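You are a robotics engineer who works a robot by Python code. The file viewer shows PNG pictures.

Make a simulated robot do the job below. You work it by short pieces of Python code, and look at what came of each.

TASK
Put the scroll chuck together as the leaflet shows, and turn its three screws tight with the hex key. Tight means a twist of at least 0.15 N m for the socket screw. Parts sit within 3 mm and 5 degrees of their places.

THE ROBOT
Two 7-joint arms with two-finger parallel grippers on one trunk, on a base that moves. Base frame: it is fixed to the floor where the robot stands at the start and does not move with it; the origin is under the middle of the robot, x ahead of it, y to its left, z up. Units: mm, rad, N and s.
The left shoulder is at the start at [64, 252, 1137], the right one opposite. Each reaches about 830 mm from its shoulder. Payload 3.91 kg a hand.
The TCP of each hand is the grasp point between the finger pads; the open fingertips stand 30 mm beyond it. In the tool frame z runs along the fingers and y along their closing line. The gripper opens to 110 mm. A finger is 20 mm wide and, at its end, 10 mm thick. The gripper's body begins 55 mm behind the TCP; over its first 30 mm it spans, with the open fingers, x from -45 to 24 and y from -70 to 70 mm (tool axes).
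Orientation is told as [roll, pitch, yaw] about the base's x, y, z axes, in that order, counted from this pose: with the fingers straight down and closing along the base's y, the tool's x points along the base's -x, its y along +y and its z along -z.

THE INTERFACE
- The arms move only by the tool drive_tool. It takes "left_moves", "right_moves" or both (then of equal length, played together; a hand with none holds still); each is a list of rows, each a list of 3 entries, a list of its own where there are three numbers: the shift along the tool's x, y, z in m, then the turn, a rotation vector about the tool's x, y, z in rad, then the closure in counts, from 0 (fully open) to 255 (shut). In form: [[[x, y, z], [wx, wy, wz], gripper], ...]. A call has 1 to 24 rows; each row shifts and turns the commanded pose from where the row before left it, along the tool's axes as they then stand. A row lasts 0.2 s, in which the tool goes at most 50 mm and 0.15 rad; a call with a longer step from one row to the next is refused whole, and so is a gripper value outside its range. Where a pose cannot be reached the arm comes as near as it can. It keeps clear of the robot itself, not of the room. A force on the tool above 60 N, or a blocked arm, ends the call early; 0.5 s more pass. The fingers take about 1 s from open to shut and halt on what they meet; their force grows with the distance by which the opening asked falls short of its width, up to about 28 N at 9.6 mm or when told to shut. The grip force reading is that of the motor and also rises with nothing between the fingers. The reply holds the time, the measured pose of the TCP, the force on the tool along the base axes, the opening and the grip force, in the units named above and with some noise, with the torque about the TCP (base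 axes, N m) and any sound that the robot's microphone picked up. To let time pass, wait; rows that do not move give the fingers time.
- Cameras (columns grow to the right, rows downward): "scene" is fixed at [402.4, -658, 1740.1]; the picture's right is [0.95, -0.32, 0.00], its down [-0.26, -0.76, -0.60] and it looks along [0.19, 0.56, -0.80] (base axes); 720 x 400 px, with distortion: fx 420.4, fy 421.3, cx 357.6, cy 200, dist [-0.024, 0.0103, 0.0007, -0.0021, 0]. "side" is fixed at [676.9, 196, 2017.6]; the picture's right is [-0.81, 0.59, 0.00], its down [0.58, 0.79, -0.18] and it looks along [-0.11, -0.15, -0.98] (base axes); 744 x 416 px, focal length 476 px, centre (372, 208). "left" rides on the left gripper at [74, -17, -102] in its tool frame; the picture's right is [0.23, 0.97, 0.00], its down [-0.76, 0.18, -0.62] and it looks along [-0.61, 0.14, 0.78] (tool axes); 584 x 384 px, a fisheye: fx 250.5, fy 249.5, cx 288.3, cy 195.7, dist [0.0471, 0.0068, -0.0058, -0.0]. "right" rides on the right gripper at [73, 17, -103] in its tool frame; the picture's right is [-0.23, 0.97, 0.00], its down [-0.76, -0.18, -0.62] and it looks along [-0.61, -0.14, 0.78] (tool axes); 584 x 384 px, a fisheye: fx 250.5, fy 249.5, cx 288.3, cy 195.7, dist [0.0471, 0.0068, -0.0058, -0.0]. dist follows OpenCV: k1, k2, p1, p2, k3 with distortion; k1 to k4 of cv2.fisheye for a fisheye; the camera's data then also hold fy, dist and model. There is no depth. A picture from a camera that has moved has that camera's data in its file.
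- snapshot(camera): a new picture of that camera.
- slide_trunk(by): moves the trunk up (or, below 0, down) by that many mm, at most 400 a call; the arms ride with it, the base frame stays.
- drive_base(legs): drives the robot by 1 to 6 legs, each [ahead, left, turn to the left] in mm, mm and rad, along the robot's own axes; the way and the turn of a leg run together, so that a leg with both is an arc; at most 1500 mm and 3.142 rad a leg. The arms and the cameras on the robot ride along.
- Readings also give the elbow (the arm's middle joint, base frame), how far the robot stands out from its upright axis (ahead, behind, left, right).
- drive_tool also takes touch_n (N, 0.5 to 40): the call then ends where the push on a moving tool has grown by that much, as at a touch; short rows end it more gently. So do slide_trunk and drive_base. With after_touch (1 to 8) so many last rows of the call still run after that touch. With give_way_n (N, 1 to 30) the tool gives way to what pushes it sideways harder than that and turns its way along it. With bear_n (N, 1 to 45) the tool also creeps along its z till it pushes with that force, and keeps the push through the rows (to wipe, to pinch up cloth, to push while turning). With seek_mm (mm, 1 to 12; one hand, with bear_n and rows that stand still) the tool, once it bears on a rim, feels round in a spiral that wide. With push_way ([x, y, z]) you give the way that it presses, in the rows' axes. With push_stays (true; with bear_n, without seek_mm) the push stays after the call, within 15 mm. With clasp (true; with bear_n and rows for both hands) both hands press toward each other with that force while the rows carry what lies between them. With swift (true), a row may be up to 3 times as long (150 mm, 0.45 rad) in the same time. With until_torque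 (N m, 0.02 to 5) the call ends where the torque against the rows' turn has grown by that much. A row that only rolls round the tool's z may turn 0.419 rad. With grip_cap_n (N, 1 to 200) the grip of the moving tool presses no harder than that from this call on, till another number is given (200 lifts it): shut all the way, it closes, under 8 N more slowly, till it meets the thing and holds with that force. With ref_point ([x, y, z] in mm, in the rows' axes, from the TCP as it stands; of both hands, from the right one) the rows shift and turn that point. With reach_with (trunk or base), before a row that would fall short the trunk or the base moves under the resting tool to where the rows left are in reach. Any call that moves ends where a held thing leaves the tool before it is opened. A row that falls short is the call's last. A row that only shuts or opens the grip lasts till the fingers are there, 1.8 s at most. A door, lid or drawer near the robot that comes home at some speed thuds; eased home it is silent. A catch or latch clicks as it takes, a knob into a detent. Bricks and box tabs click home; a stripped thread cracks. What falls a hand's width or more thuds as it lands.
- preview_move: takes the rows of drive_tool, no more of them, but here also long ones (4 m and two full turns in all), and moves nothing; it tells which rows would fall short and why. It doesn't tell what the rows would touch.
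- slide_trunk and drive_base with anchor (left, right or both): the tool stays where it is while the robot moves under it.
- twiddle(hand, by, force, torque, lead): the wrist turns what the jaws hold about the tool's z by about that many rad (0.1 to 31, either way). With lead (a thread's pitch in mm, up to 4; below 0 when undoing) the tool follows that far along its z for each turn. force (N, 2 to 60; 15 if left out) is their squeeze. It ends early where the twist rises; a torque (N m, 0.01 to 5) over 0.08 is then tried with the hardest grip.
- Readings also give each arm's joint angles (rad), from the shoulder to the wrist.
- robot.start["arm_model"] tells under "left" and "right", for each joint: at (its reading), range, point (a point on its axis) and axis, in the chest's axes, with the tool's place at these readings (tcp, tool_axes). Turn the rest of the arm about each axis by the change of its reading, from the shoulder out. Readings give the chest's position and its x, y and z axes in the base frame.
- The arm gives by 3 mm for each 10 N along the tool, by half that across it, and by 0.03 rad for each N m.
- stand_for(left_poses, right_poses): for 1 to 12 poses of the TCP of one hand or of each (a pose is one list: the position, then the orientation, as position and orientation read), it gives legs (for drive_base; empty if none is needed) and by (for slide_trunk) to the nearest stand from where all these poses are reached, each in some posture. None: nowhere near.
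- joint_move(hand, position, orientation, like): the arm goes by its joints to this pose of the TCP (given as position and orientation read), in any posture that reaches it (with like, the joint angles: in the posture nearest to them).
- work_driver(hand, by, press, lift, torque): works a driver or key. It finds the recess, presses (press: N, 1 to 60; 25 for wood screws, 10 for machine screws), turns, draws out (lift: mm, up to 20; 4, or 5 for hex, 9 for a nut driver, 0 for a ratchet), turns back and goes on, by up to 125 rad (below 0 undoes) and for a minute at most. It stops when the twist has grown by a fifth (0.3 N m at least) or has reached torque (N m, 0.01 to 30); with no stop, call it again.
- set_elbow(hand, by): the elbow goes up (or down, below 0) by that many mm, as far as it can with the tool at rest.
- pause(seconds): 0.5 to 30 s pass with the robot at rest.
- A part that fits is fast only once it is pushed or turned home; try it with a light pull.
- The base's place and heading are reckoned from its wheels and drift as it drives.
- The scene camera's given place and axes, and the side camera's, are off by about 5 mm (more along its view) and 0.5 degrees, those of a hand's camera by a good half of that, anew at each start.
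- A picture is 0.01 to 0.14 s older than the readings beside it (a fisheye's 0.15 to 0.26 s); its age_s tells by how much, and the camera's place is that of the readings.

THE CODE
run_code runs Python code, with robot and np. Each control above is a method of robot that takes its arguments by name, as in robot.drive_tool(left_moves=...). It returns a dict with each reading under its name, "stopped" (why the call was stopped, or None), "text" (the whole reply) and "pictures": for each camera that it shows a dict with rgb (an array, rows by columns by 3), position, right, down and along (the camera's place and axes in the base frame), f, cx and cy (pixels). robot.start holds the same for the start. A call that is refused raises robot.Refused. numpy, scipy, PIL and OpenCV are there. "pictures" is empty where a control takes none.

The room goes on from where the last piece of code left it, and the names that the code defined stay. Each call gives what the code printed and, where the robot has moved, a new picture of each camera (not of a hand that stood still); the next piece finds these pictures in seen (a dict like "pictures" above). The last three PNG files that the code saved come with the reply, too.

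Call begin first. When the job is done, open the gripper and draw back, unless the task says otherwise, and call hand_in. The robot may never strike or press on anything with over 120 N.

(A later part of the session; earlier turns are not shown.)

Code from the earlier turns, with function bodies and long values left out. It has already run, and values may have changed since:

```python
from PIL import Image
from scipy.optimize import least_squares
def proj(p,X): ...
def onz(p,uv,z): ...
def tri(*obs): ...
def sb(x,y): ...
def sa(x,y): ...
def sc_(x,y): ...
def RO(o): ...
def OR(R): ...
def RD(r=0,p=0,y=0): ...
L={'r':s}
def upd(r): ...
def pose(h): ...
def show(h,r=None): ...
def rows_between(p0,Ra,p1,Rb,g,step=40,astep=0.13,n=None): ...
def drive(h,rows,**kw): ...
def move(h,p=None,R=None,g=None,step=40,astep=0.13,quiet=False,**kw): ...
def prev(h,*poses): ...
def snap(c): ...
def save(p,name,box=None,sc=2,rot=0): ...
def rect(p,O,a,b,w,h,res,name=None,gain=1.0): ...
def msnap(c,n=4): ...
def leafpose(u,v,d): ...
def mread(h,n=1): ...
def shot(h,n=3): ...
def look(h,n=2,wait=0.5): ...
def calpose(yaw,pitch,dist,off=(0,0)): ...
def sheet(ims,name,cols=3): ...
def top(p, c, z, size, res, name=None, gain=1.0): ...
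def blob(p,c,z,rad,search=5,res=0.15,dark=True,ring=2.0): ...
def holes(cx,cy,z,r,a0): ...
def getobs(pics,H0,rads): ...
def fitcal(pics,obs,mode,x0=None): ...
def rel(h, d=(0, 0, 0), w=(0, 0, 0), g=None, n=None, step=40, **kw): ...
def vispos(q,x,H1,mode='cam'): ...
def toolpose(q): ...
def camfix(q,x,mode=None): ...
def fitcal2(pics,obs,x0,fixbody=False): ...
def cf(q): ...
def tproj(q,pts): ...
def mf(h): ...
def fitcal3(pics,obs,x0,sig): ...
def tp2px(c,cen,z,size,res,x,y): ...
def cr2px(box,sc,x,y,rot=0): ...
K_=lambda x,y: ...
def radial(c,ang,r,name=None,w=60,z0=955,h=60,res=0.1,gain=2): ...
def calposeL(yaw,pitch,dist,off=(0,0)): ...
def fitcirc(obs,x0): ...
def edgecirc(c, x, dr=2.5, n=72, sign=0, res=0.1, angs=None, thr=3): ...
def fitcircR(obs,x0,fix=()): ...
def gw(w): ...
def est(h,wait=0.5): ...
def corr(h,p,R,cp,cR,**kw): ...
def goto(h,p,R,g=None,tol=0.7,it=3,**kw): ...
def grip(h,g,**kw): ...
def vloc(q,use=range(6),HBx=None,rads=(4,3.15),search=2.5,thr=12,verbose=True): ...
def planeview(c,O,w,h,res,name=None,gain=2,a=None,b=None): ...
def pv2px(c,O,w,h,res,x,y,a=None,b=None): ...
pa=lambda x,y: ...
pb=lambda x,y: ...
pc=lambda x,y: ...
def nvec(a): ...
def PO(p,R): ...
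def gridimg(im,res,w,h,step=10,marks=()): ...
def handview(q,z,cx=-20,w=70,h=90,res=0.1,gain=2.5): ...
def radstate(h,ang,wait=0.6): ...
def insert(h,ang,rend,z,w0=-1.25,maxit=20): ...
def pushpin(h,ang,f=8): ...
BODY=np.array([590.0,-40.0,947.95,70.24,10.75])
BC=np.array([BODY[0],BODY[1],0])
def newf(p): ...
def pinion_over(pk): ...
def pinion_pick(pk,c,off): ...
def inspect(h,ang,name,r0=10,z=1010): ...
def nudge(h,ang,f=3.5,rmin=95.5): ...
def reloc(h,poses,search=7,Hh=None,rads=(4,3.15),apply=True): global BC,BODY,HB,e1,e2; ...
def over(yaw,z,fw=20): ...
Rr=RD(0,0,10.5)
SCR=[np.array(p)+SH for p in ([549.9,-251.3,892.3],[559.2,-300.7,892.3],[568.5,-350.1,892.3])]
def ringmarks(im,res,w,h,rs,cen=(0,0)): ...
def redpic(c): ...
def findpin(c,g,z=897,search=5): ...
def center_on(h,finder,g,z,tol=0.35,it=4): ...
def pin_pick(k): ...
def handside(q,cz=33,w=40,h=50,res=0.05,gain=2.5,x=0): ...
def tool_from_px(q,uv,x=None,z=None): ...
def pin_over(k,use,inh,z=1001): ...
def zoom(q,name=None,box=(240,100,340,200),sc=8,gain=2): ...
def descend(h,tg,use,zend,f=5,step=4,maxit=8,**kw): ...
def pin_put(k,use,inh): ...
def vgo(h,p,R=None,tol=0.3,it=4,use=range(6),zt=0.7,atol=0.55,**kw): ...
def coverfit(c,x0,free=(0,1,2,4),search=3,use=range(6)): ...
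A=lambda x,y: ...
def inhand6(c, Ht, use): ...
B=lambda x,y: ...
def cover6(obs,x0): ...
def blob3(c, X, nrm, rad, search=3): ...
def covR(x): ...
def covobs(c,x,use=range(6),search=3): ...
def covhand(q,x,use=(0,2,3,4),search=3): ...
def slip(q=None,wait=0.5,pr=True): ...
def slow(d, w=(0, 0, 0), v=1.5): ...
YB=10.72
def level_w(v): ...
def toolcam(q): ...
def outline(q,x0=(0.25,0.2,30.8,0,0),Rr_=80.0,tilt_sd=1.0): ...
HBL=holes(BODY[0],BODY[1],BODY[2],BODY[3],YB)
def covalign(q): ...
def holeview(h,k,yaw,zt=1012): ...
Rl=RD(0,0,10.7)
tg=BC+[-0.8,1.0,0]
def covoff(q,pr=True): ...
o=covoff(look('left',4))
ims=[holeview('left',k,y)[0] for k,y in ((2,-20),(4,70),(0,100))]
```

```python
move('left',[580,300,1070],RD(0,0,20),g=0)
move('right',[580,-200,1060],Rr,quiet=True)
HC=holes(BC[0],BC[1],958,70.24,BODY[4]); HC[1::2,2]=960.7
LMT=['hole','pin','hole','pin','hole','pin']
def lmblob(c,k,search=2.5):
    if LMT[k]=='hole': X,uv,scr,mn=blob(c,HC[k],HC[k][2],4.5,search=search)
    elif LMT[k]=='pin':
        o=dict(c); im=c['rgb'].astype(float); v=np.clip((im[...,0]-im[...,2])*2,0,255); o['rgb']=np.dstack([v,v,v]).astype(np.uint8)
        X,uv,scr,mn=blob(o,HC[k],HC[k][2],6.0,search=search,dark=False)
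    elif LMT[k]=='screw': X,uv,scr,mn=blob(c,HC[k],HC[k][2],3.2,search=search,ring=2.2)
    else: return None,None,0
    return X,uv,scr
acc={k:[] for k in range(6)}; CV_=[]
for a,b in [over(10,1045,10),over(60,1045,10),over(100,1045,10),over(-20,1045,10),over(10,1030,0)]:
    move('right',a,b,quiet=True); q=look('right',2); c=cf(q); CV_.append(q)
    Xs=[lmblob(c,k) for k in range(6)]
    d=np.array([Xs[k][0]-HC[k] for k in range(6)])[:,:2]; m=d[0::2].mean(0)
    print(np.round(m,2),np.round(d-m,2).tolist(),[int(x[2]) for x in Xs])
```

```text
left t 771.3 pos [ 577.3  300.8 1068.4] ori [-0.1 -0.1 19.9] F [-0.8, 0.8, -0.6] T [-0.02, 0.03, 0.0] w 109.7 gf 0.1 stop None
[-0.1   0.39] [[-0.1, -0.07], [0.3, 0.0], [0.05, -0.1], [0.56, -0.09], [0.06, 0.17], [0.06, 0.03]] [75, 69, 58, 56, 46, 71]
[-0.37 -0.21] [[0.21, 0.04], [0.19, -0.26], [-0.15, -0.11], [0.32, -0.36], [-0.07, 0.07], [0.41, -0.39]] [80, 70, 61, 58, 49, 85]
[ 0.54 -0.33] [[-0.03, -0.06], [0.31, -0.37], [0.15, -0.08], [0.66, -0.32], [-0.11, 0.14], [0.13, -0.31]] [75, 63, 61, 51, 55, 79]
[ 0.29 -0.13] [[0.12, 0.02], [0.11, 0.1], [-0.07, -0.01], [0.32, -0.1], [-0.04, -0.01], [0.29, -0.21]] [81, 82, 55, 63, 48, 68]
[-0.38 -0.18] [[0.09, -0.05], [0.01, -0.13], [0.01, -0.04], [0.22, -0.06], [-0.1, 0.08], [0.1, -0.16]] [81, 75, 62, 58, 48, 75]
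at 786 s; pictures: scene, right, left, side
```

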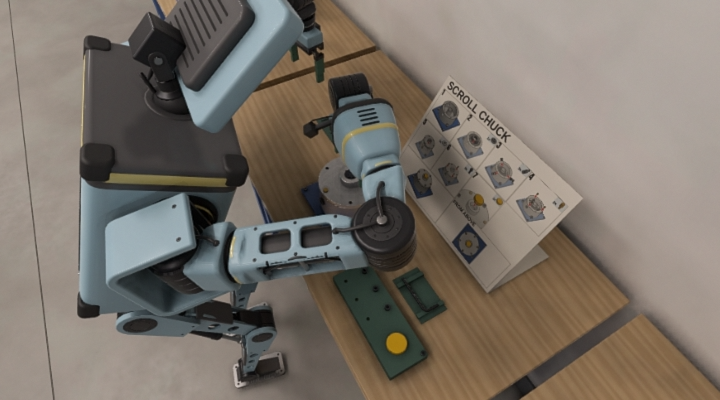

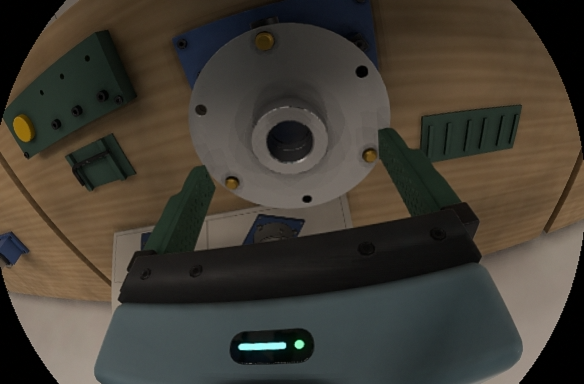

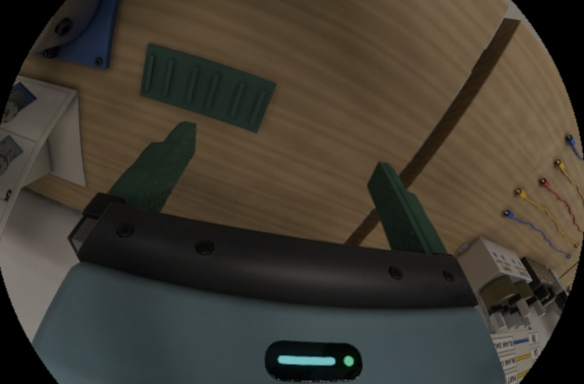

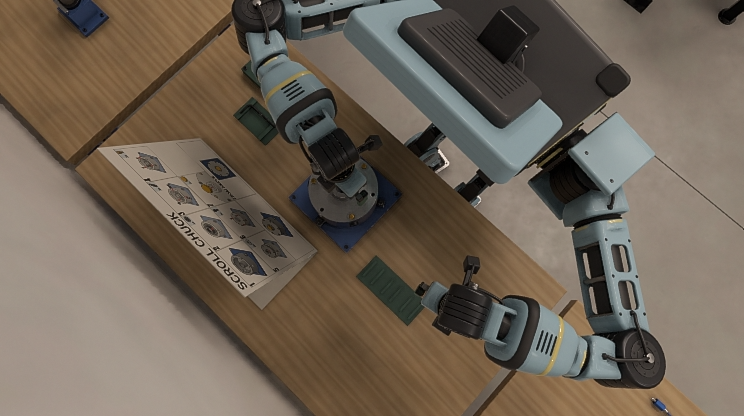

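```python
HC[1,:2]+=(0.18,-0.13); HC[3,:2]+=(0.42,-0.19); HC[5,:2]+=(0.2,-0.2)
def vloc(q,use=range(6),search=2.5,thr=12,verbose=True):
    c=cf(q); ob=[]
    for k in use:
        uv0=proj(c,HC[k])
        if not(8<uv0[1]<222 and 10<uv0[0]<574): continue
        X,uv,scr=lmblob(c,k,search)
        if scr>(thr if LMT[k]!='screw' else 6) and np.linalg.norm(X-HC[k])<search-0.2: ob.append((k,uv,scr))
    def f(v):
        cc=dict(c); cc['position']=c['position']+v
        return np.r_[np.concatenate([proj(cc,HC[k])-uv for k,uv,_ in ob]+[np.zeros(0)])/0.25,v/0.55]
    r=least_squares(f,np.zeros(3),loss='soft_l1',f_scale=2)
    c['position']=c['position']+r.x; c['cp']=c['cp']+r.x
    if verbose: print('  vloc',np.round(c['cp'],2),'d',np.round(r.x,2),'lm',[(k,int(s_)) for k,_,s_ in ob],'res',np.round(np.abs(r.fun[:-3]).max()*.25,2) if ob else None,'ori',np.round(np.degrees(OR(c['cR'])),2))
    return c
def findscr(c,g,search=4):
    X,uv,scr,mn=blob(c,g,g[2],3.2,search=search,ring=2.2,res=0.1); return X,scr
move('right',[560,-200,1030],Rr,g=gw(26),quiet=True); move('right',SCR[1]+[0,0,55],Rr)
c,X=center_on('right',findscr,SCR[1],934,tol=1.0,it=1)
Image.fromarray(ringmarks(planeview(c,X,30,30,0.04,None,3),0.04,30,30,[3.2,6.5])).save('a.png'); print(X-SCR[1])
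```

```text
right t 789.2 pos [ 560.  -303.3  946. ] ori [-0.3  0.1 10.8] F [-0.4, 0.9, -0.1] T [-0.01, 0.01, 0.04] w 25.7 gf 0.2 stop None
   off [  1.8    2.61 -12.29] 19
   off [-2.01 -0.02  2.79] 14
[-0.307  1.886  0.   ]
at 791 s; pictures: scene, right, side, a.png
```

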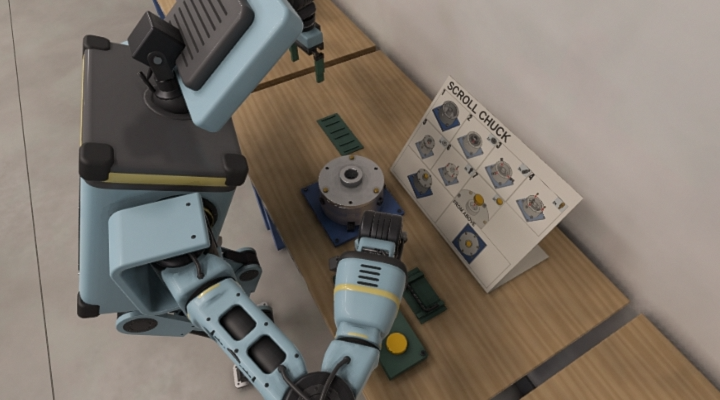

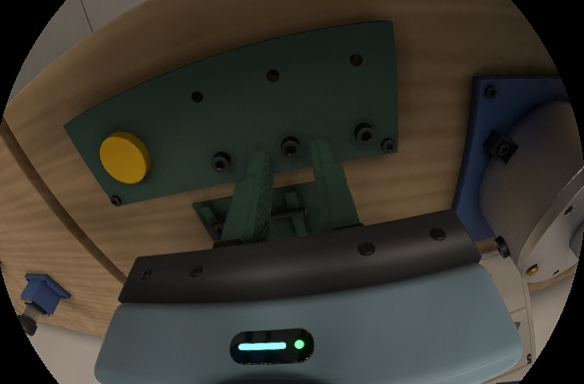

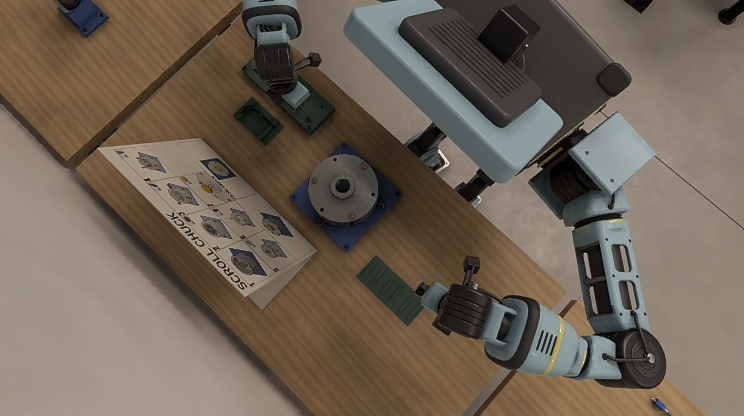

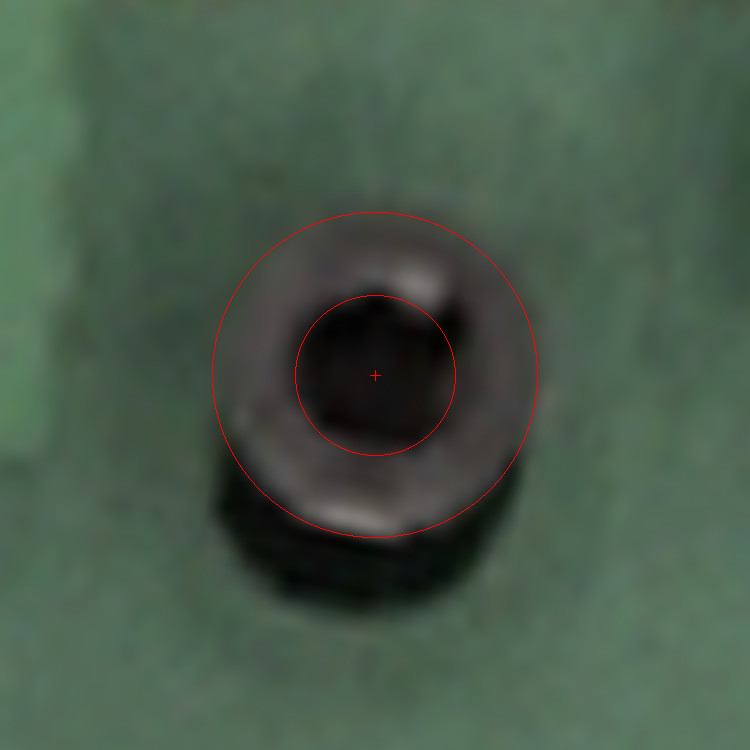

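```python
for s_ in SCR: s_[2]=893.2
def scr_pick(k):
    c,X=center_on('right',findscr,SCR[k],919,tol=0.5,it=3)
    r=rel('right',(0,0,-7),n=10,touch_n=3); q=look('right',2); c=cf(q); zt=c['cp'][2]; print('tray touch',zt,bool(r['stopped']))
    if zt>917.5: print('too high'); return None,None
    rel('right',(0,0,1.0),n=1)
    for i in range(4):
        q=look('right',2); c=cf(q); X,scr=findscr(c,SCR[k]); d=X-c['cp']; print('  off',np.round(d,2),mf('right'))
        if np.linalg.norm(d[:2])<0.4: break
        rel('right',(d[0]*.8,d[1]*.8,0.3*(mf('right')[2]>1)),n=1)
    grip('right',255); qg=look('right',3); cg=cf(qg); X,scr=findscr(cg,SCR[k]); print('in hand',cg['cR'].T@(X-cg['cp']),cg['cp'],np.degrees(OR(cg['cR'])),mf('right'))
    rel('right',(0,0,10),n=8,touch_n=8); show('right'); rel('right',(0,0,17),n=6,touch_n=8); rel('right',(0,0,95),n=4); q=look('right',4); show('right')
    return qg,q
qg,q=scr_pick(1)
sheet([zoom(qg,gain=2.8),zoom(q,gain=2.8)],'a.png',2)
```

```text
off [ -2.5    0.1  -12.26] 14
   off [-0.1   0.75  1.19] 16
   off [ 0.8   0.34 -0.09] 17
   off [ 0.08 -0.43 -1.1 ] 14
tray touch 915.3791928030264 True
  off [ -0.02   0.15 -22.12] [ 0.14 -0.04 -0.29]
right t 800.4 pos [ 560.8 -300.2  915.8] ori [ 0.3 -0.2 10.8] F [-0.2, -0.4, 1.2] T [0.02, 0.02, 0.03] w 11.5 gf 28.6 stop None
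in hand [ 0.036  1.644 22.833] [ 561.514 -300.309  916.027] [ 0.21  -0.225 10.775] [-0.01 -0.09  1.87]
right t 802.9 pos [ 560.7 -299.3  925.3] ori [ 0.2 -0.3 10.8] F [0.9, -1.6, 0.1] T [-0.11, -0.05, 0.03] w 11.5 gf 28.5 stop None
right t 806.4 pos [ 559.7 -298.3 1036.9] ori [ 0.3 -0.2 10.8] F [-0.9, 0.3, -0.2] T [0.02, -0.02, -0.02] w 11.5 gf 27.7 stop None
at 806 s; pictures: scene, right, side, a.png
```

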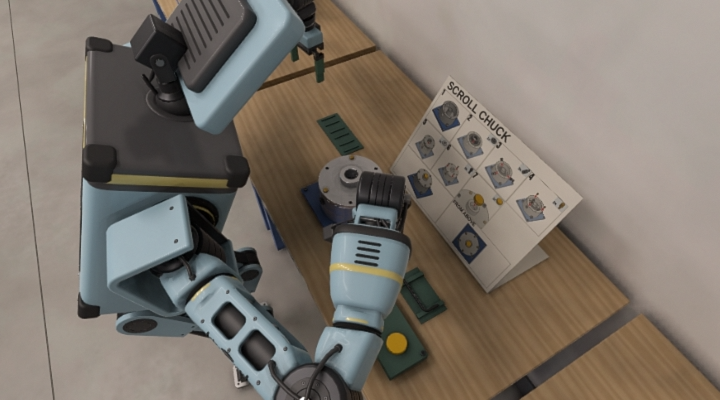

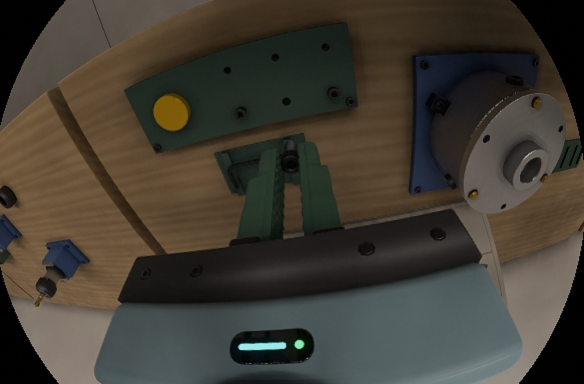

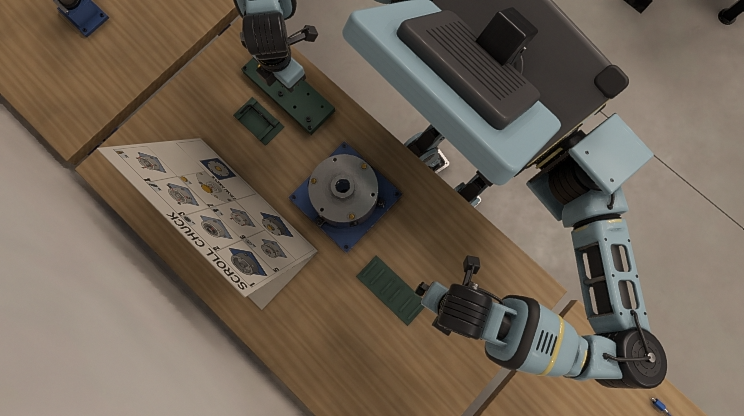

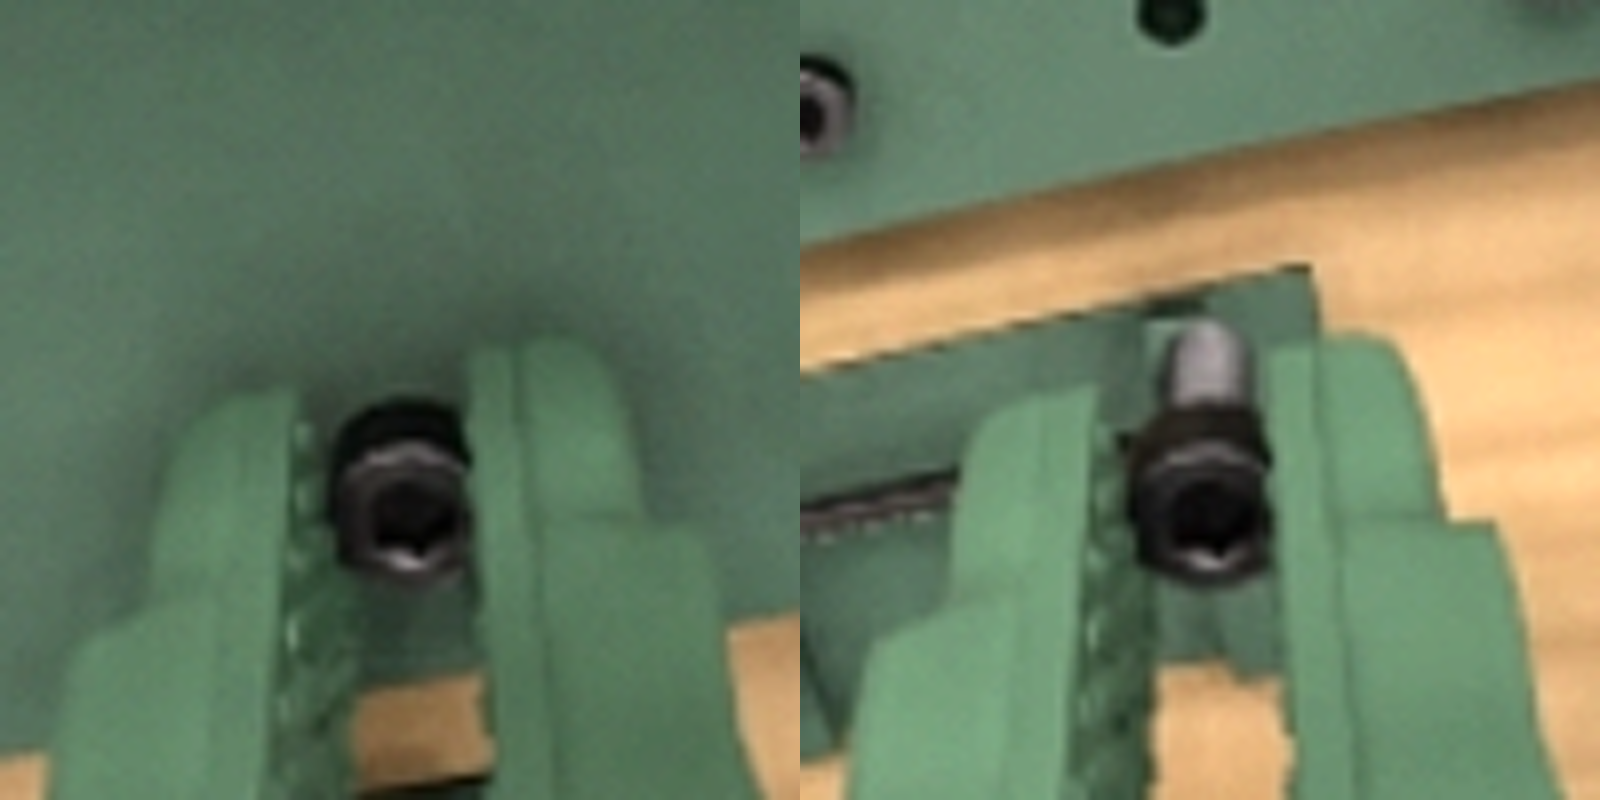

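```python
print(tool_from_px(q,(290.75,139.25),x=3.5))
def visible(c,k,margin=7):
    # is landmark k clear of boss, fingers and gripper body?
    X=HC[k]; p=c['position']
    for z in np.linspace(958,978,6):
        m=X+(p-X)*(z-X[2])/(p[2]-X[2])
        if np.linalg.norm(m[:2]-BC[:2])<27+margin: return False
    Xt=c['cR'].T@(X-c['cp']); pt=c['cR'].T@(p-c['cp'])
    w=L['r'][c['h']+'_gripper_width']/2
    for z in np.linspace(-55,30,30):
        m=Xt+(pt-Xt)*(z-Xt[2])/(pt[2]-Xt[2])
        if abs(m[0])<10+margin and w-margin<abs(m[1])<w+15+margin: return False
    uv=proj(c,X); lim=225-(uv[0]-290)*0.11*(1 if c['h']=='right' else -1)-12
    return 12<uv[1]<lim
_vloc=vloc
def vloc(q,use=range(6),**kw):
    c=cf(q); return _vloc(q,[k for k in use if visible(c,k)],**kw)
def scr_over(k,R,inh=np.array([0.2,0.2,0])):
    tg=HC[k]-R@inh; tg[2]=1040; use=[j for j in range(6) if j!=k]
    move('right',tg,R,quiet=True); tg[2]=1016; move('right',tg,R,step=8,quiet=True)
    c=vgo('right',tg,R,tol=0.6,use=use,zt=1.5,it=2)
    tg[2]=1011
    c=vgo('right',tg,R,tol=0.3,use=use,zt=0.8)
    return c,tg,use
c,tg,use=scr_over(4,Rr); print(tg); zoom(c,'a.png');
```

```text
[ 3.5    1.149 50.292]
  vloc [ 566.27 -108.75 1015.31] d [-0.15  0.4  -0.25] lm [(1, 63), (2, 80), (3, 72)] res 0.16 ori [-0.19  0.05 10.17]
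  vloc [ 566.88 -107.77 1015.47] d [ 0.44 -0.27 -0.07] lm [(1, 59), (2, 73), (3, 67)] res 0.08 ori [-0.2   0.09 10.2 ]
  vloc [ 566.8  -107.72 1015.42] d [ 0.36 -0.22 -0.12] lm [(1, 61), (2, 78), (3, 71)] res 0.08 ori [-0.2   0.09 10.2 ]
  vloc [ 566.81 -107.75 1015.49] d [ 0.37 -0.25 -0.1 ] lm [(1, 60), (2, 75), (3, 69)] res 0.11 ori [-0.2   0.09 10.2 ]
  vloc [ 565.54 -106.38 1010.59] d [ 0.02  0.52 -0.12] lm [(1, 66), (2, 80), (3, 71)] res 0.12 ori [-0.15  0.05 10.19]
  vloc [ 567.23 -106.84 1010.76] d [ 0.02 -0.22 -0.25] lm [(1, 67), (2, 79), (3, 70)] res 0.13 ori [-0.2   0.07 10.24]
  vloc [ 567.2  -106.82 1010.85] d [ 0.04 -0.2  -0.2 ] lm [(1, 67), (2, 78), (3, 70)] res 0.13 ori [-0.21  0.07 10.24]
  vloc [ 567.21 -106.76 1011.68] d [-0.27 -0.2  -0.34] lm [(1, 61), (2, 77), (3, 71)] res 0.1 ori [-0.21  0.04 10.19]
[ 566.601 -107.116 1011.   ]
at 816 s; pictures: scene, right, side, a.png
```

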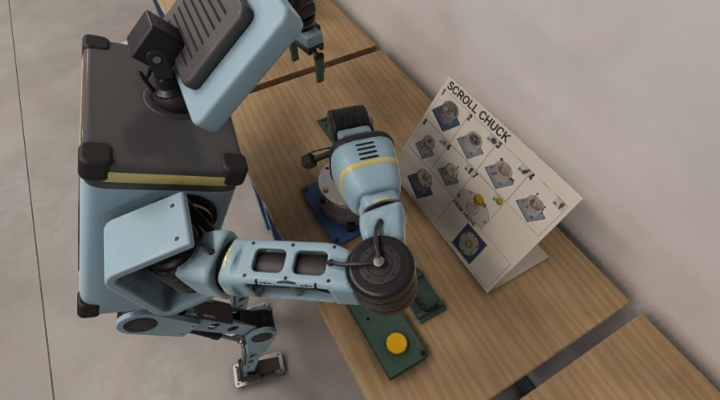

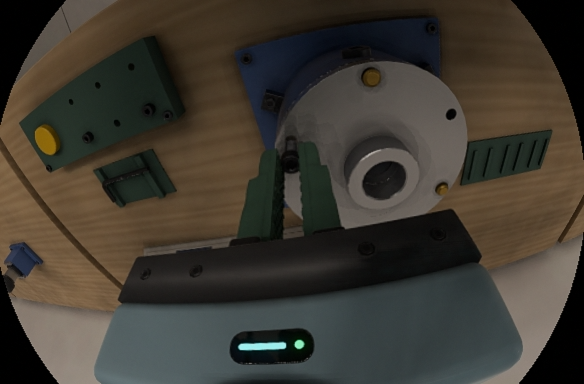

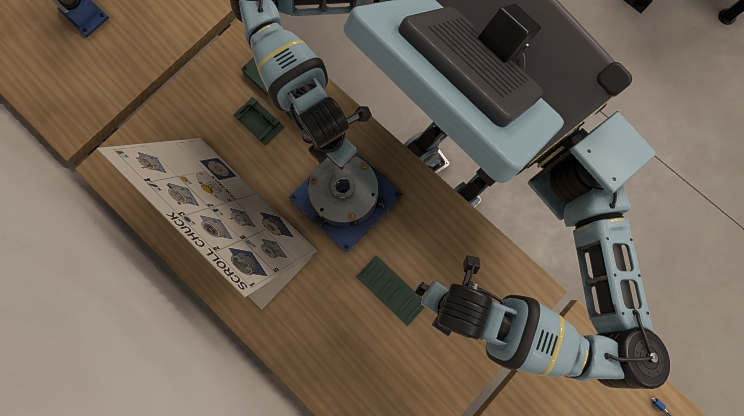

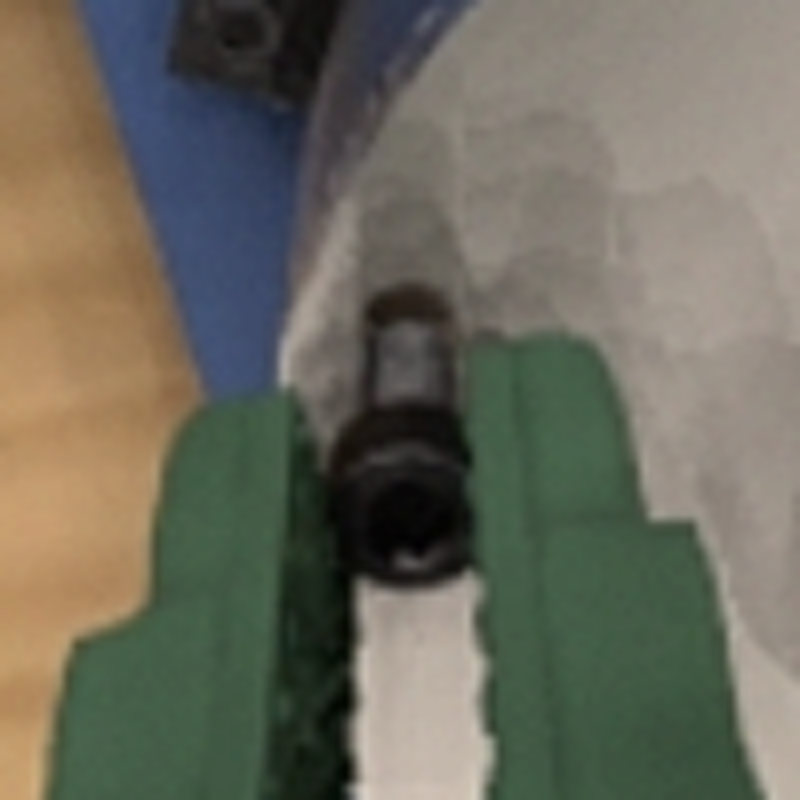

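```python
c=descend('right',tg,use,990,f=3.5); zoom(c,'a.png');
```

```text
vloc [ 567.15 -106.75 1011.67] d [-0.28 -0.2  -0.3 ] lm [(1, 59), (2, 75), (3, 68)] res 0.08 ori [-0.21  0.05 10.19]
  vloc [ 566.48 -106.9  1007.55] d [-0.01  0.04 -0.42] lm [(1, 62), (2, 75), (3, 69)] res 0.15 ori [-0.17  0.03 10.24]
     F [-0.03  0.16 -0.29] 
  vloc [ 566.67 -106.93 1003.83] d [-0.23 -0.47 -0.97] lm [(1, 58), (2, 77), (3, 71)] res 0.26 ori [-0.14  0.06 10.24]
     F [-0.06 -0.05 -0.27] 
  vloc [ 566.21 -107.96  999.95] d [ 0.09 -0.38 -0.2 ] lm [(2, 79), (3, 74)] res 0.06 ori [-0.19 -0.01 10.18]
     F [-0.15  0.07 -0.26] 
  vloc [ 566.48 -107.31  995.42] d [ 0.27 -0.71 -0.68] lm [(2, 75), (3, 70)] res 0.15 ori [-0.15  0.05 10.21]
     F [-0.24 -0.3  -0.25] 
  vloc [ 566.23 -107.1   994.17] d [-0.44  0.41 -0.33] lm [(2, 80), (3, 73)] res 0.19 ori [-0.18 -0.01 10.2 ]
     F [-0.08 -0.19  0.4 ] STOP
at 827 s; pictures: scene, right, side, a.png
```

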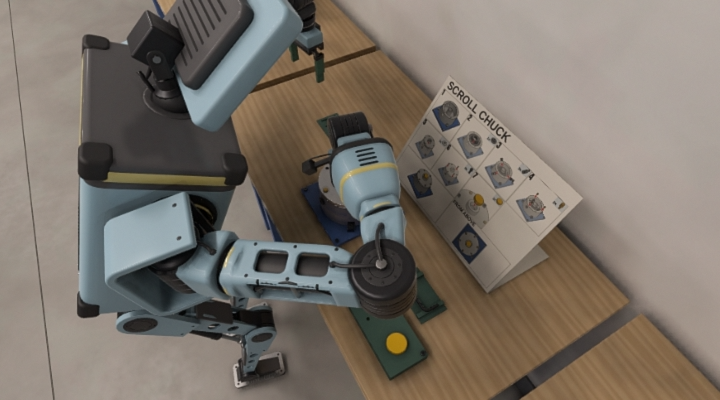

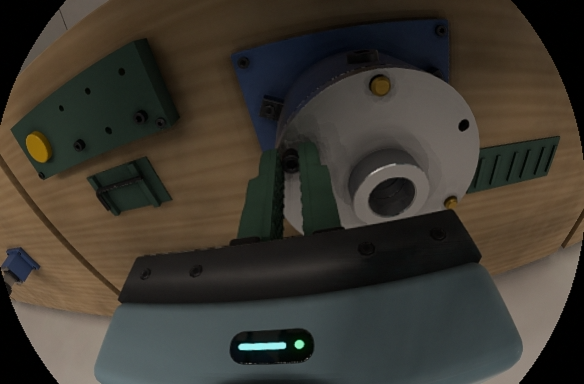

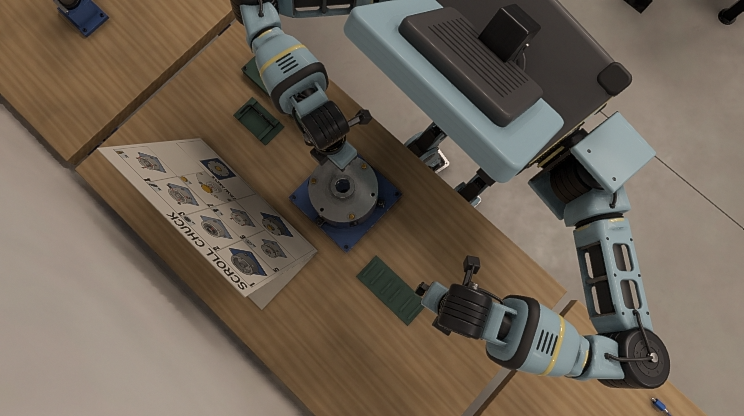

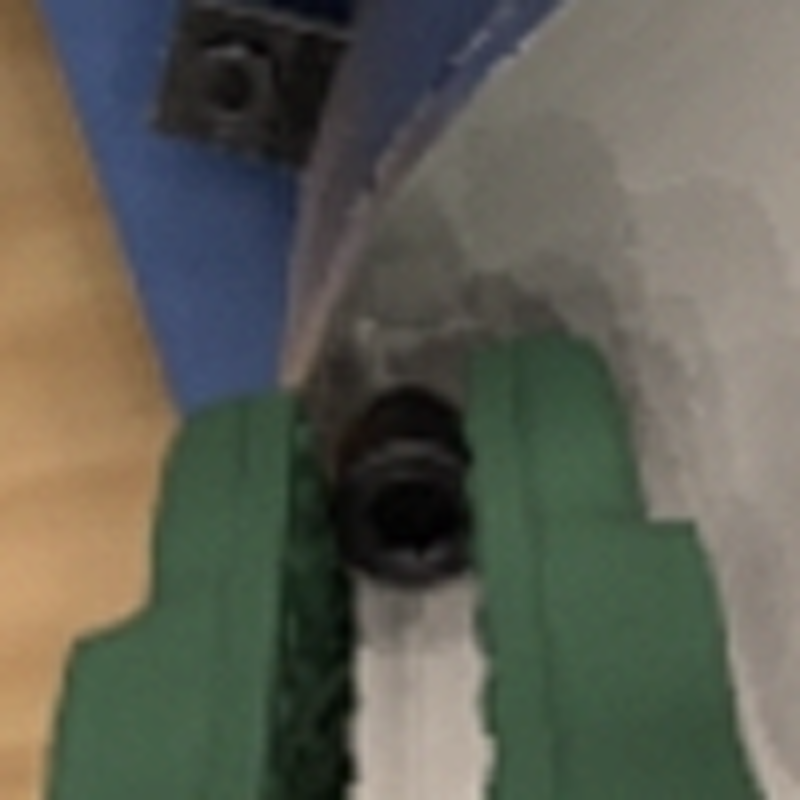

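```python
rel('right',(0,0,-0.8),n=2); q0=look('right',2); c0=vloc(q0,use); print(mf('right'),q0['j'])
r=upd(robot.twiddle(hand='right',by=9.5,force=15,lead=1.25)); print(r['text'])
q=look('right',3); c=vloc(q,use); zoom(c,'a.png',gain=2.6);
```

```text
vloc [ 566.23 -107.15  994.1 ] d [-0.42  0.34 -0.38] lm [(2, 79), (3, 72)] res 0.2 ori [-0.1  -0.01 10.2 ]
[-0.18 -0.29 -0.04] [2.182, 0.628, -1.573, 2.126, 1.714, -1.583, 1.353]
time_s: 862.0
left_position: [577.2, 301.2, 1068.0]
left_orientation: [-0.001, -0.001, 0.349]
left_wrist_force: [-0.7, -0.2, -0.6]
left_mean force: [0.3, 0.2, -0.11]
left_torque: [0.01, -0.02, 0.04]
left_gripper_width: 109.7
left_grip_force: 0.0
left_joint angles: [2.246, 1.063, -1.429, 2.063, -1.325, 1.803, -1.787]
left_elbow: [390.8, 534.7, 1181.2]
right_position: [566.7, -106.7, 993.0]
right_orientation: [-0.014, 0.003, 0.097]
right_wrist_force: [0.2, 1.1, -0.1]
right_mean force: [0.07, -0.15, 0.11]
right_torque: [0.0, 0.03, -0.02]
right_gripper_width: 20.0
right_grip_force: 0.1
right_joint angles: [1.773, 0.545, -1.126, 2.122, 1.531, -1.96, 1.454]
right_elbow: [531.4, -389.7, 1070.8]
trunk travel left (down, up): [-400.0, 115.0]
robot x, y, heading: [162.2, -0.8, 0.034]
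stands out: [474.0, 291.0, 598.0, 474.0]
chest position: [208.7, 1.1, 1145.4]
chest axes: [[0.8923, 0.0291, -0.4506], [-0.0326, 0.9995, 0.0], [0.4503, 0.0147, 0.8928]]
fingers rolled: 9.495
strokes: 4
  vloc [ 566.24 -106.68  992.8 ] d [-0.21  0.24 -0.55] lm [(1, 67), (2, 82), (3, 73)] res 0.21 ori [-0.82  0.07  5.55]
at 863 s; pictures: scene, right, side, a.png
```

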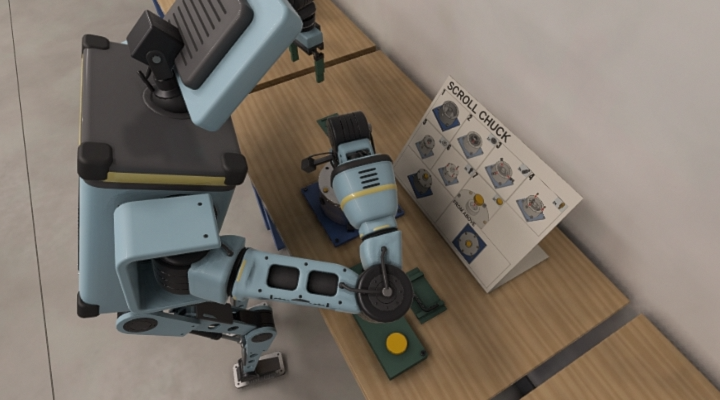

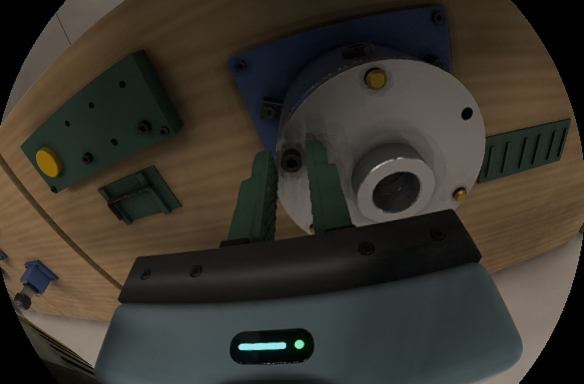

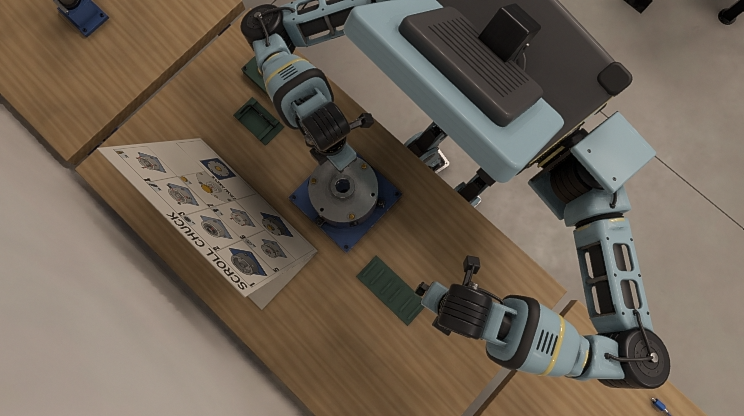

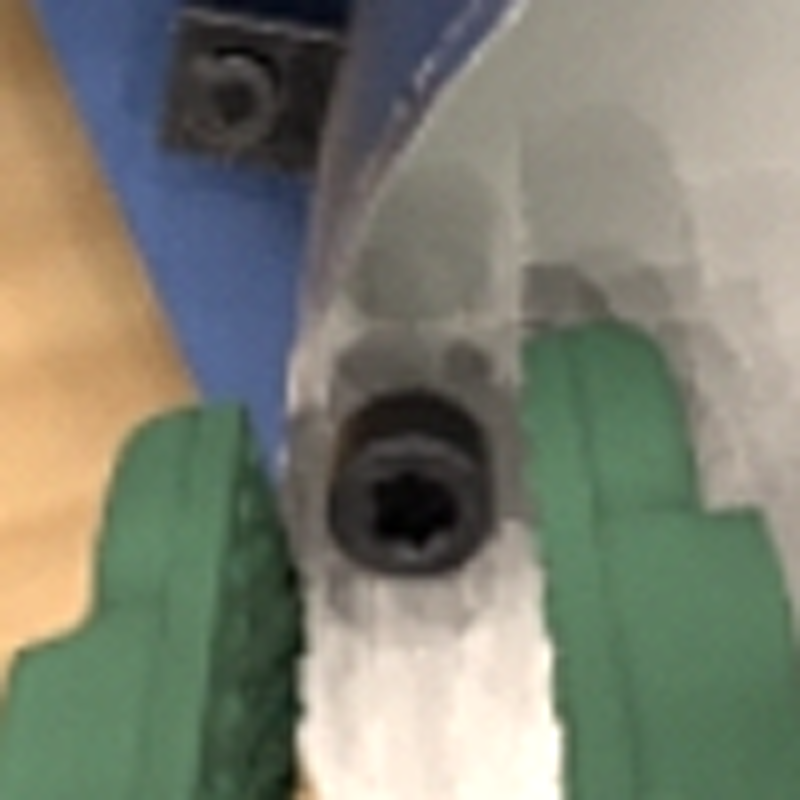

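```python
def head_height(k,R,use,z0=1008):
    rel('right',(0,0,max(0,z0+4-pose('right')[0][2])),n=3); grip('right',255)
    move('right',[HC[k][0],HC[k][1],z0],R,quiet=True)
    r=rel('right',(0,0,-(z0-992)),n=16,touch_n=3); rel('right',(0,0,-0.7),n=2); c=vloc(look('right',2),use,verbose=False)
    print('screw',k,'top',round(c['cp'][2]-30,2),mf('right'),bool(r['stopped']),np.round(c['cp'],1)); rel('right',(0,0,14),n=2); return c['cp'][2]-30
zt=head_height(4,Rr,use)
HC[4,2]=zt; LMT[4]='screw'
```

```text
right t 864.0 pos [ 565.8 -105.7 1011.5] ori [-0.8  0.2  5.6] F [0.5, 0.6, 0.3] T [0.01, 0.0, -0.01] w 0.0 gf 22.4 stop None
screw 4 top 969.08 [-0.04  0.22  0.35] True [ 567.5 -107.6  999.1]
at 869 s; pictures: scene, right, side
```

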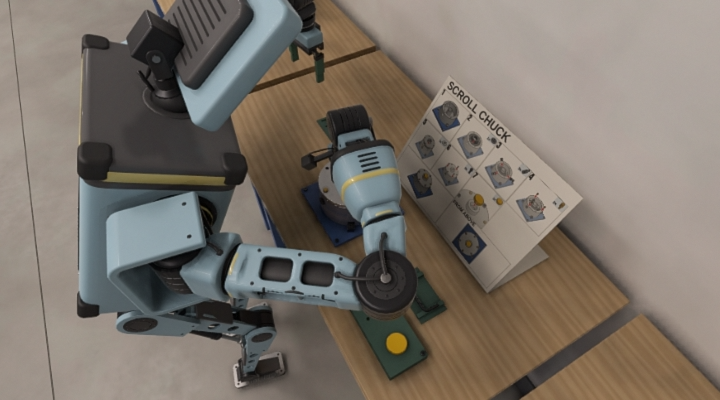

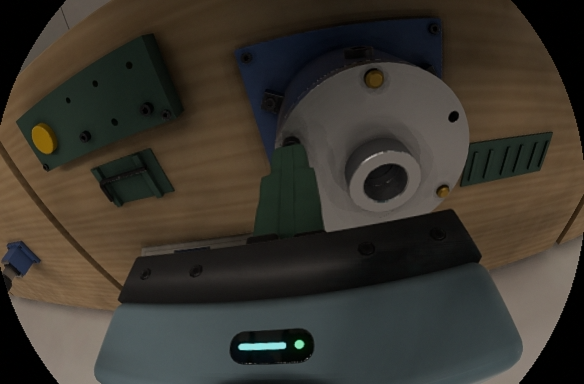

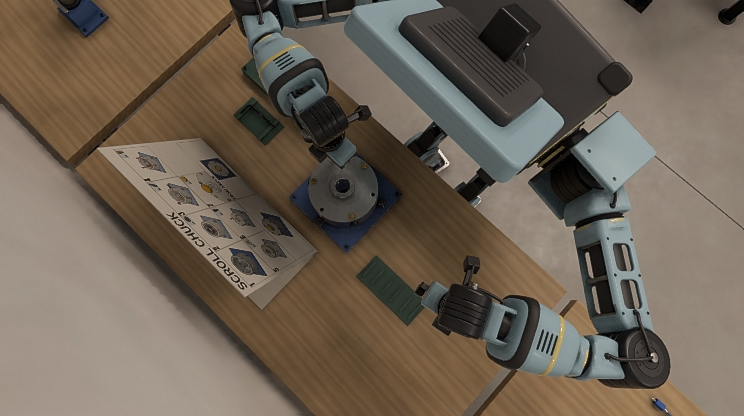

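```python
rel('right',(0,0,25),n=2)
r=upd(robot.set_elbow(hand='right',by=100)); print(r['right_elbow'],r['right_joint angles'])
move('right',[565,-220,1035],Rr,g=gw(26),quiet=True); move('right',SCR[2]+[0,0,55],Rr)
c,X=center_on('right',findscr,SCR[2],932,tol=1.0,it=1)
qg,q=scr_pick(2)
move('right',[590,-200,1040],Rr,quiet=True)
c,tg,use=scr_over(0,Rr); print(tg); im1=zoom(c)
c=descend('right',tg,use,990,f=3.5); sheet([zoom(q,gain=2.8),im1,zoom(c)],'a.png',3)
```

```text
[501.7, -409.2, 1262.8] [2.51, 0.604, -1.806, 2.094, 1.923, -1.421, 1.264]
right t 873.7 pos [ 569.  -350.6  945.6] ori [ 0.1 -0.1 10.8] F [0.3, -0.3, 0.4] T [0.02, 0.0, -0.03] w 26.0 gf 0.1 stop None
   off [  1.87  -0.2  -14.32] 17
   off [-1.74  1.73  1.13] 18
   off [ -1.71   1.72 -11.92] 17
   off [ 0.77  0.22 -0.81] 15
   off [-0.7  -0.54 -0.93] 16
   off [-0.5   0.19  0.4 ] 17
tray touch 915.0271084327494 True
  off [ -1.04   0.16 -21.83] [ 0.04  0.11 -0.07]
  off [  1.42  -0.36 -23.53] [0.24 0.03 0.31]
  off [ -1.19   0.37 -22.68] [ 0.1  -0.18  0.32]
  off [  0.44   0.24 -23.53] [-0.12  0.22  0.05]
right t 887.8 pos [ 570.4 -349.2  914. ] ori [-0.2  0.  10.8] F [0.9, 0.8, 0.6] T [-0.02, -0.01, -0.02] w 11.7 gf 28.0 stop None
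in hand [ 0.497  1.797 22.062] [ 570.866 -349.64   915.269] [-0.223 -0.032 10.742] [-0.35  0.58  0.33]
right t 890.3 pos [ 568.6 -348.8  924. ] ori [-0.2  0.  10.8] F [-0.3, 0.2, -0.5] T [-0.02, 0.0, 0.0] w 11.7 gf 28.1 stop None
right t 893.7 pos [ 569.6 -349.4 1035.3] ori [-0.2  0.  10.8] F [0.6, -0.6, 0.1] T [0.04, -0.01, 0.0] w 11.7 gf 27.5 stop None
  vloc [ 661.05  -30.13 1016.83] d [-0.12  0.14  0.45] lm [(1, 75), (4, 20), (5, 75)] res 0.32 ori [-0.06 -0.01 10.62]
  vloc [ 659.16  -28.13 1016.93] d [-0.73  0.02 -0.07] lm [(1, 73), (4, 18), (5, 70)] res 0.37 ori [-0.01 -0.06 10.59]
  vloc [ 659.17  -28.16 1016.92] d [-0.78  0.04 -0.08] lm [(1, 77), (4, 19), (5, 74)] res 0.34 ori [-0.01 -0.05 10.59]
  vloc [ 659.88  -28.6  1010.7 ] d [-0.05 -1.    0.01] lm [(1, 75), (4, 20), (5, 73)] res 0.35 ori [-0.02 -0.04 10.61]
  vloc [ 658.96  -28.32 1011.68] d [ 0.21 -0.59  0.28] lm [(1, 77), (4, 20), (5, 76)] res 0.35 ori [-0.   -0.06 10.6 ]
[ 659.15  -28.15 1011.  ]
  vloc [ 658.97  -28.35 1011.62] d [ 0.21 -0.56  0.31] lm [(1, 77), (4, 20), (5, 76)] res 0.35 ori [-0.   -0.06 10.6 ]
  vloc [ 657.79  -29.03 1007.63] d [-0.02 -0.08 -0.38] lm [(1, 73), (4, 18), (5, 74)] res 0.41 ori [-0.05 -0.07 10.56]
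     F [-0.24  0.18  0.1 ] 
  vloc [ 660.03  -27.89 1001.94] d [-0.54 -1.07  0.12] lm [(1, 76), (4, 20), (5, 75)] res 0.43 ori [-0.05 -0.08 10.61]
     F [0.02 0.11 0.26] 
  vloc [660.21 -27.36 997.91] d [-0.55 -0.37  0.2 ] lm [(1, 76), (4, 19), (5, 74)] res 0.46 ori [-0.07 -0.05 10.61]
     F [-0.05 -0.56  0.24] 
  vloc [658.4  -28.06 994.58] d [-0.35 -0.9  -0.27] lm [(1, 74), (4, 18), (5, 77)] res 0.43 ori [-0.02 -0.12 10.57]
     F [ 2.37 -0.1   0.13] 
  vloc [658.71 -28.17 993.64] d [-0.65 -1.    0.36] lm [(1, 75), (4, 19), (5, 75)] res 0.49 ori [ 0.04 -0.19 10.61]
     F [1.85 2.34 0.26] STOP
at 912 s; pictures: scene, right, side
```

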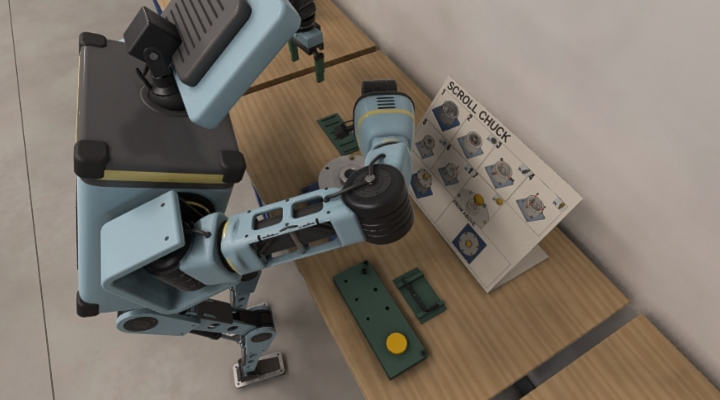

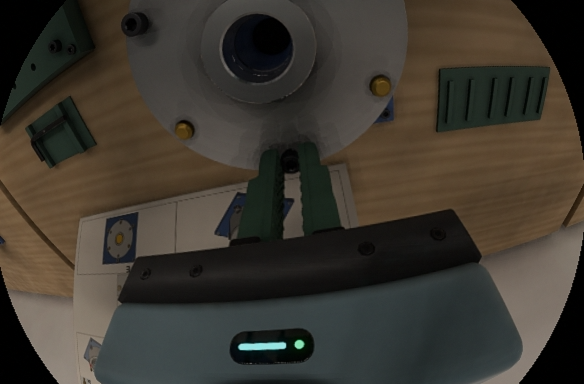

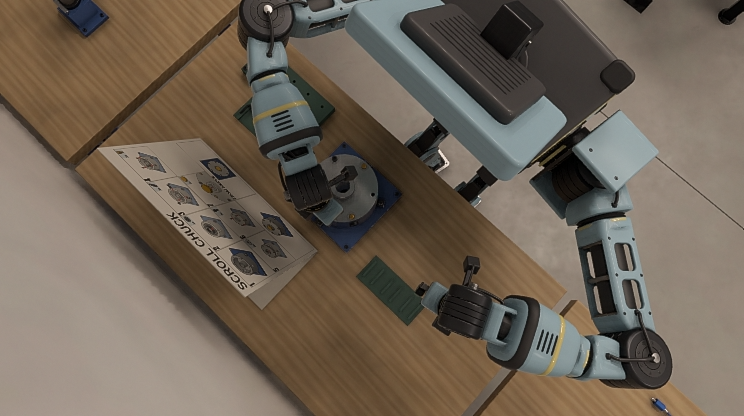

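```python
def start_screw(k,R,use):
    for i in range(3):
        F=mf('right')
        if np.linalg.norm(F[:2])<1.2: break
        rel('right',(F[0]*0.2,F[1]*0.2,0),n=1); look('right',1); print(mf('right'))
    rel('right',(0,0,-0.8),n=2); q0=look('right',2); c0=vloc(q0,use); print(mf('right'),q0['j'])
    r=upd(robot.twiddle(hand='right',by=9.5,force=15,lead=1.25)); print(r['stopped'],r['text'].split('\n')[-3:],r['right_elbow'])
    q=look('right',3); c=vloc(q,use); zoom(c,'a.png',gain=2.6)
    zt=head_height(k,R,use); HC[k,2]=zt; LMT[k]='screw'
start_screw(0,Rr,use)
```

```text
[ 3.06 -0.31  0.44]
[ 0.52 -0.46  0.23]
  vloc [658.74 -28.15 993.7 ] d [-0.29 -0.43  0.01] lm [(1, 77), (4, 20), (5, 78)] res 0.39 ori [-0.02 -0.04 10.65]
[ 0.01 -0.17  0.22] [2.318, 0.309, -1.82, 1.637, 1.84, -1.4, 1.119]
None ['chest axes: [[0.8969, 0.0292, -0.4412], [-0.0326, 0.9995, 0.0], [0.441, 0.0144, 0.8974]]', 'fingers rolled: 9.495', 'strokes: 5'] [556.7, -304.1, 1087.3]
  vloc [658.53 -28.29 992.45] d [ 0.38  0.24 -0.03] lm [(1, 76), (4, 19), (5, 77)] res 0.54 ori [ 0.07 -0.04  9.98]
right t 950.2 pos [ 659.   -28.1 1012.5] ori [ 0.1  0.  10. ] F [0.6, 0.2, 0.1] T [0.0, 0.03, 0.02] w 0.1 gf 21.6 stop None
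screw 0 top 969.26 [ 0.01 -0.17  0.37] True [658.7 -28.6 999.3]
at 955 s; pictures: scene, right, side, a.png
```

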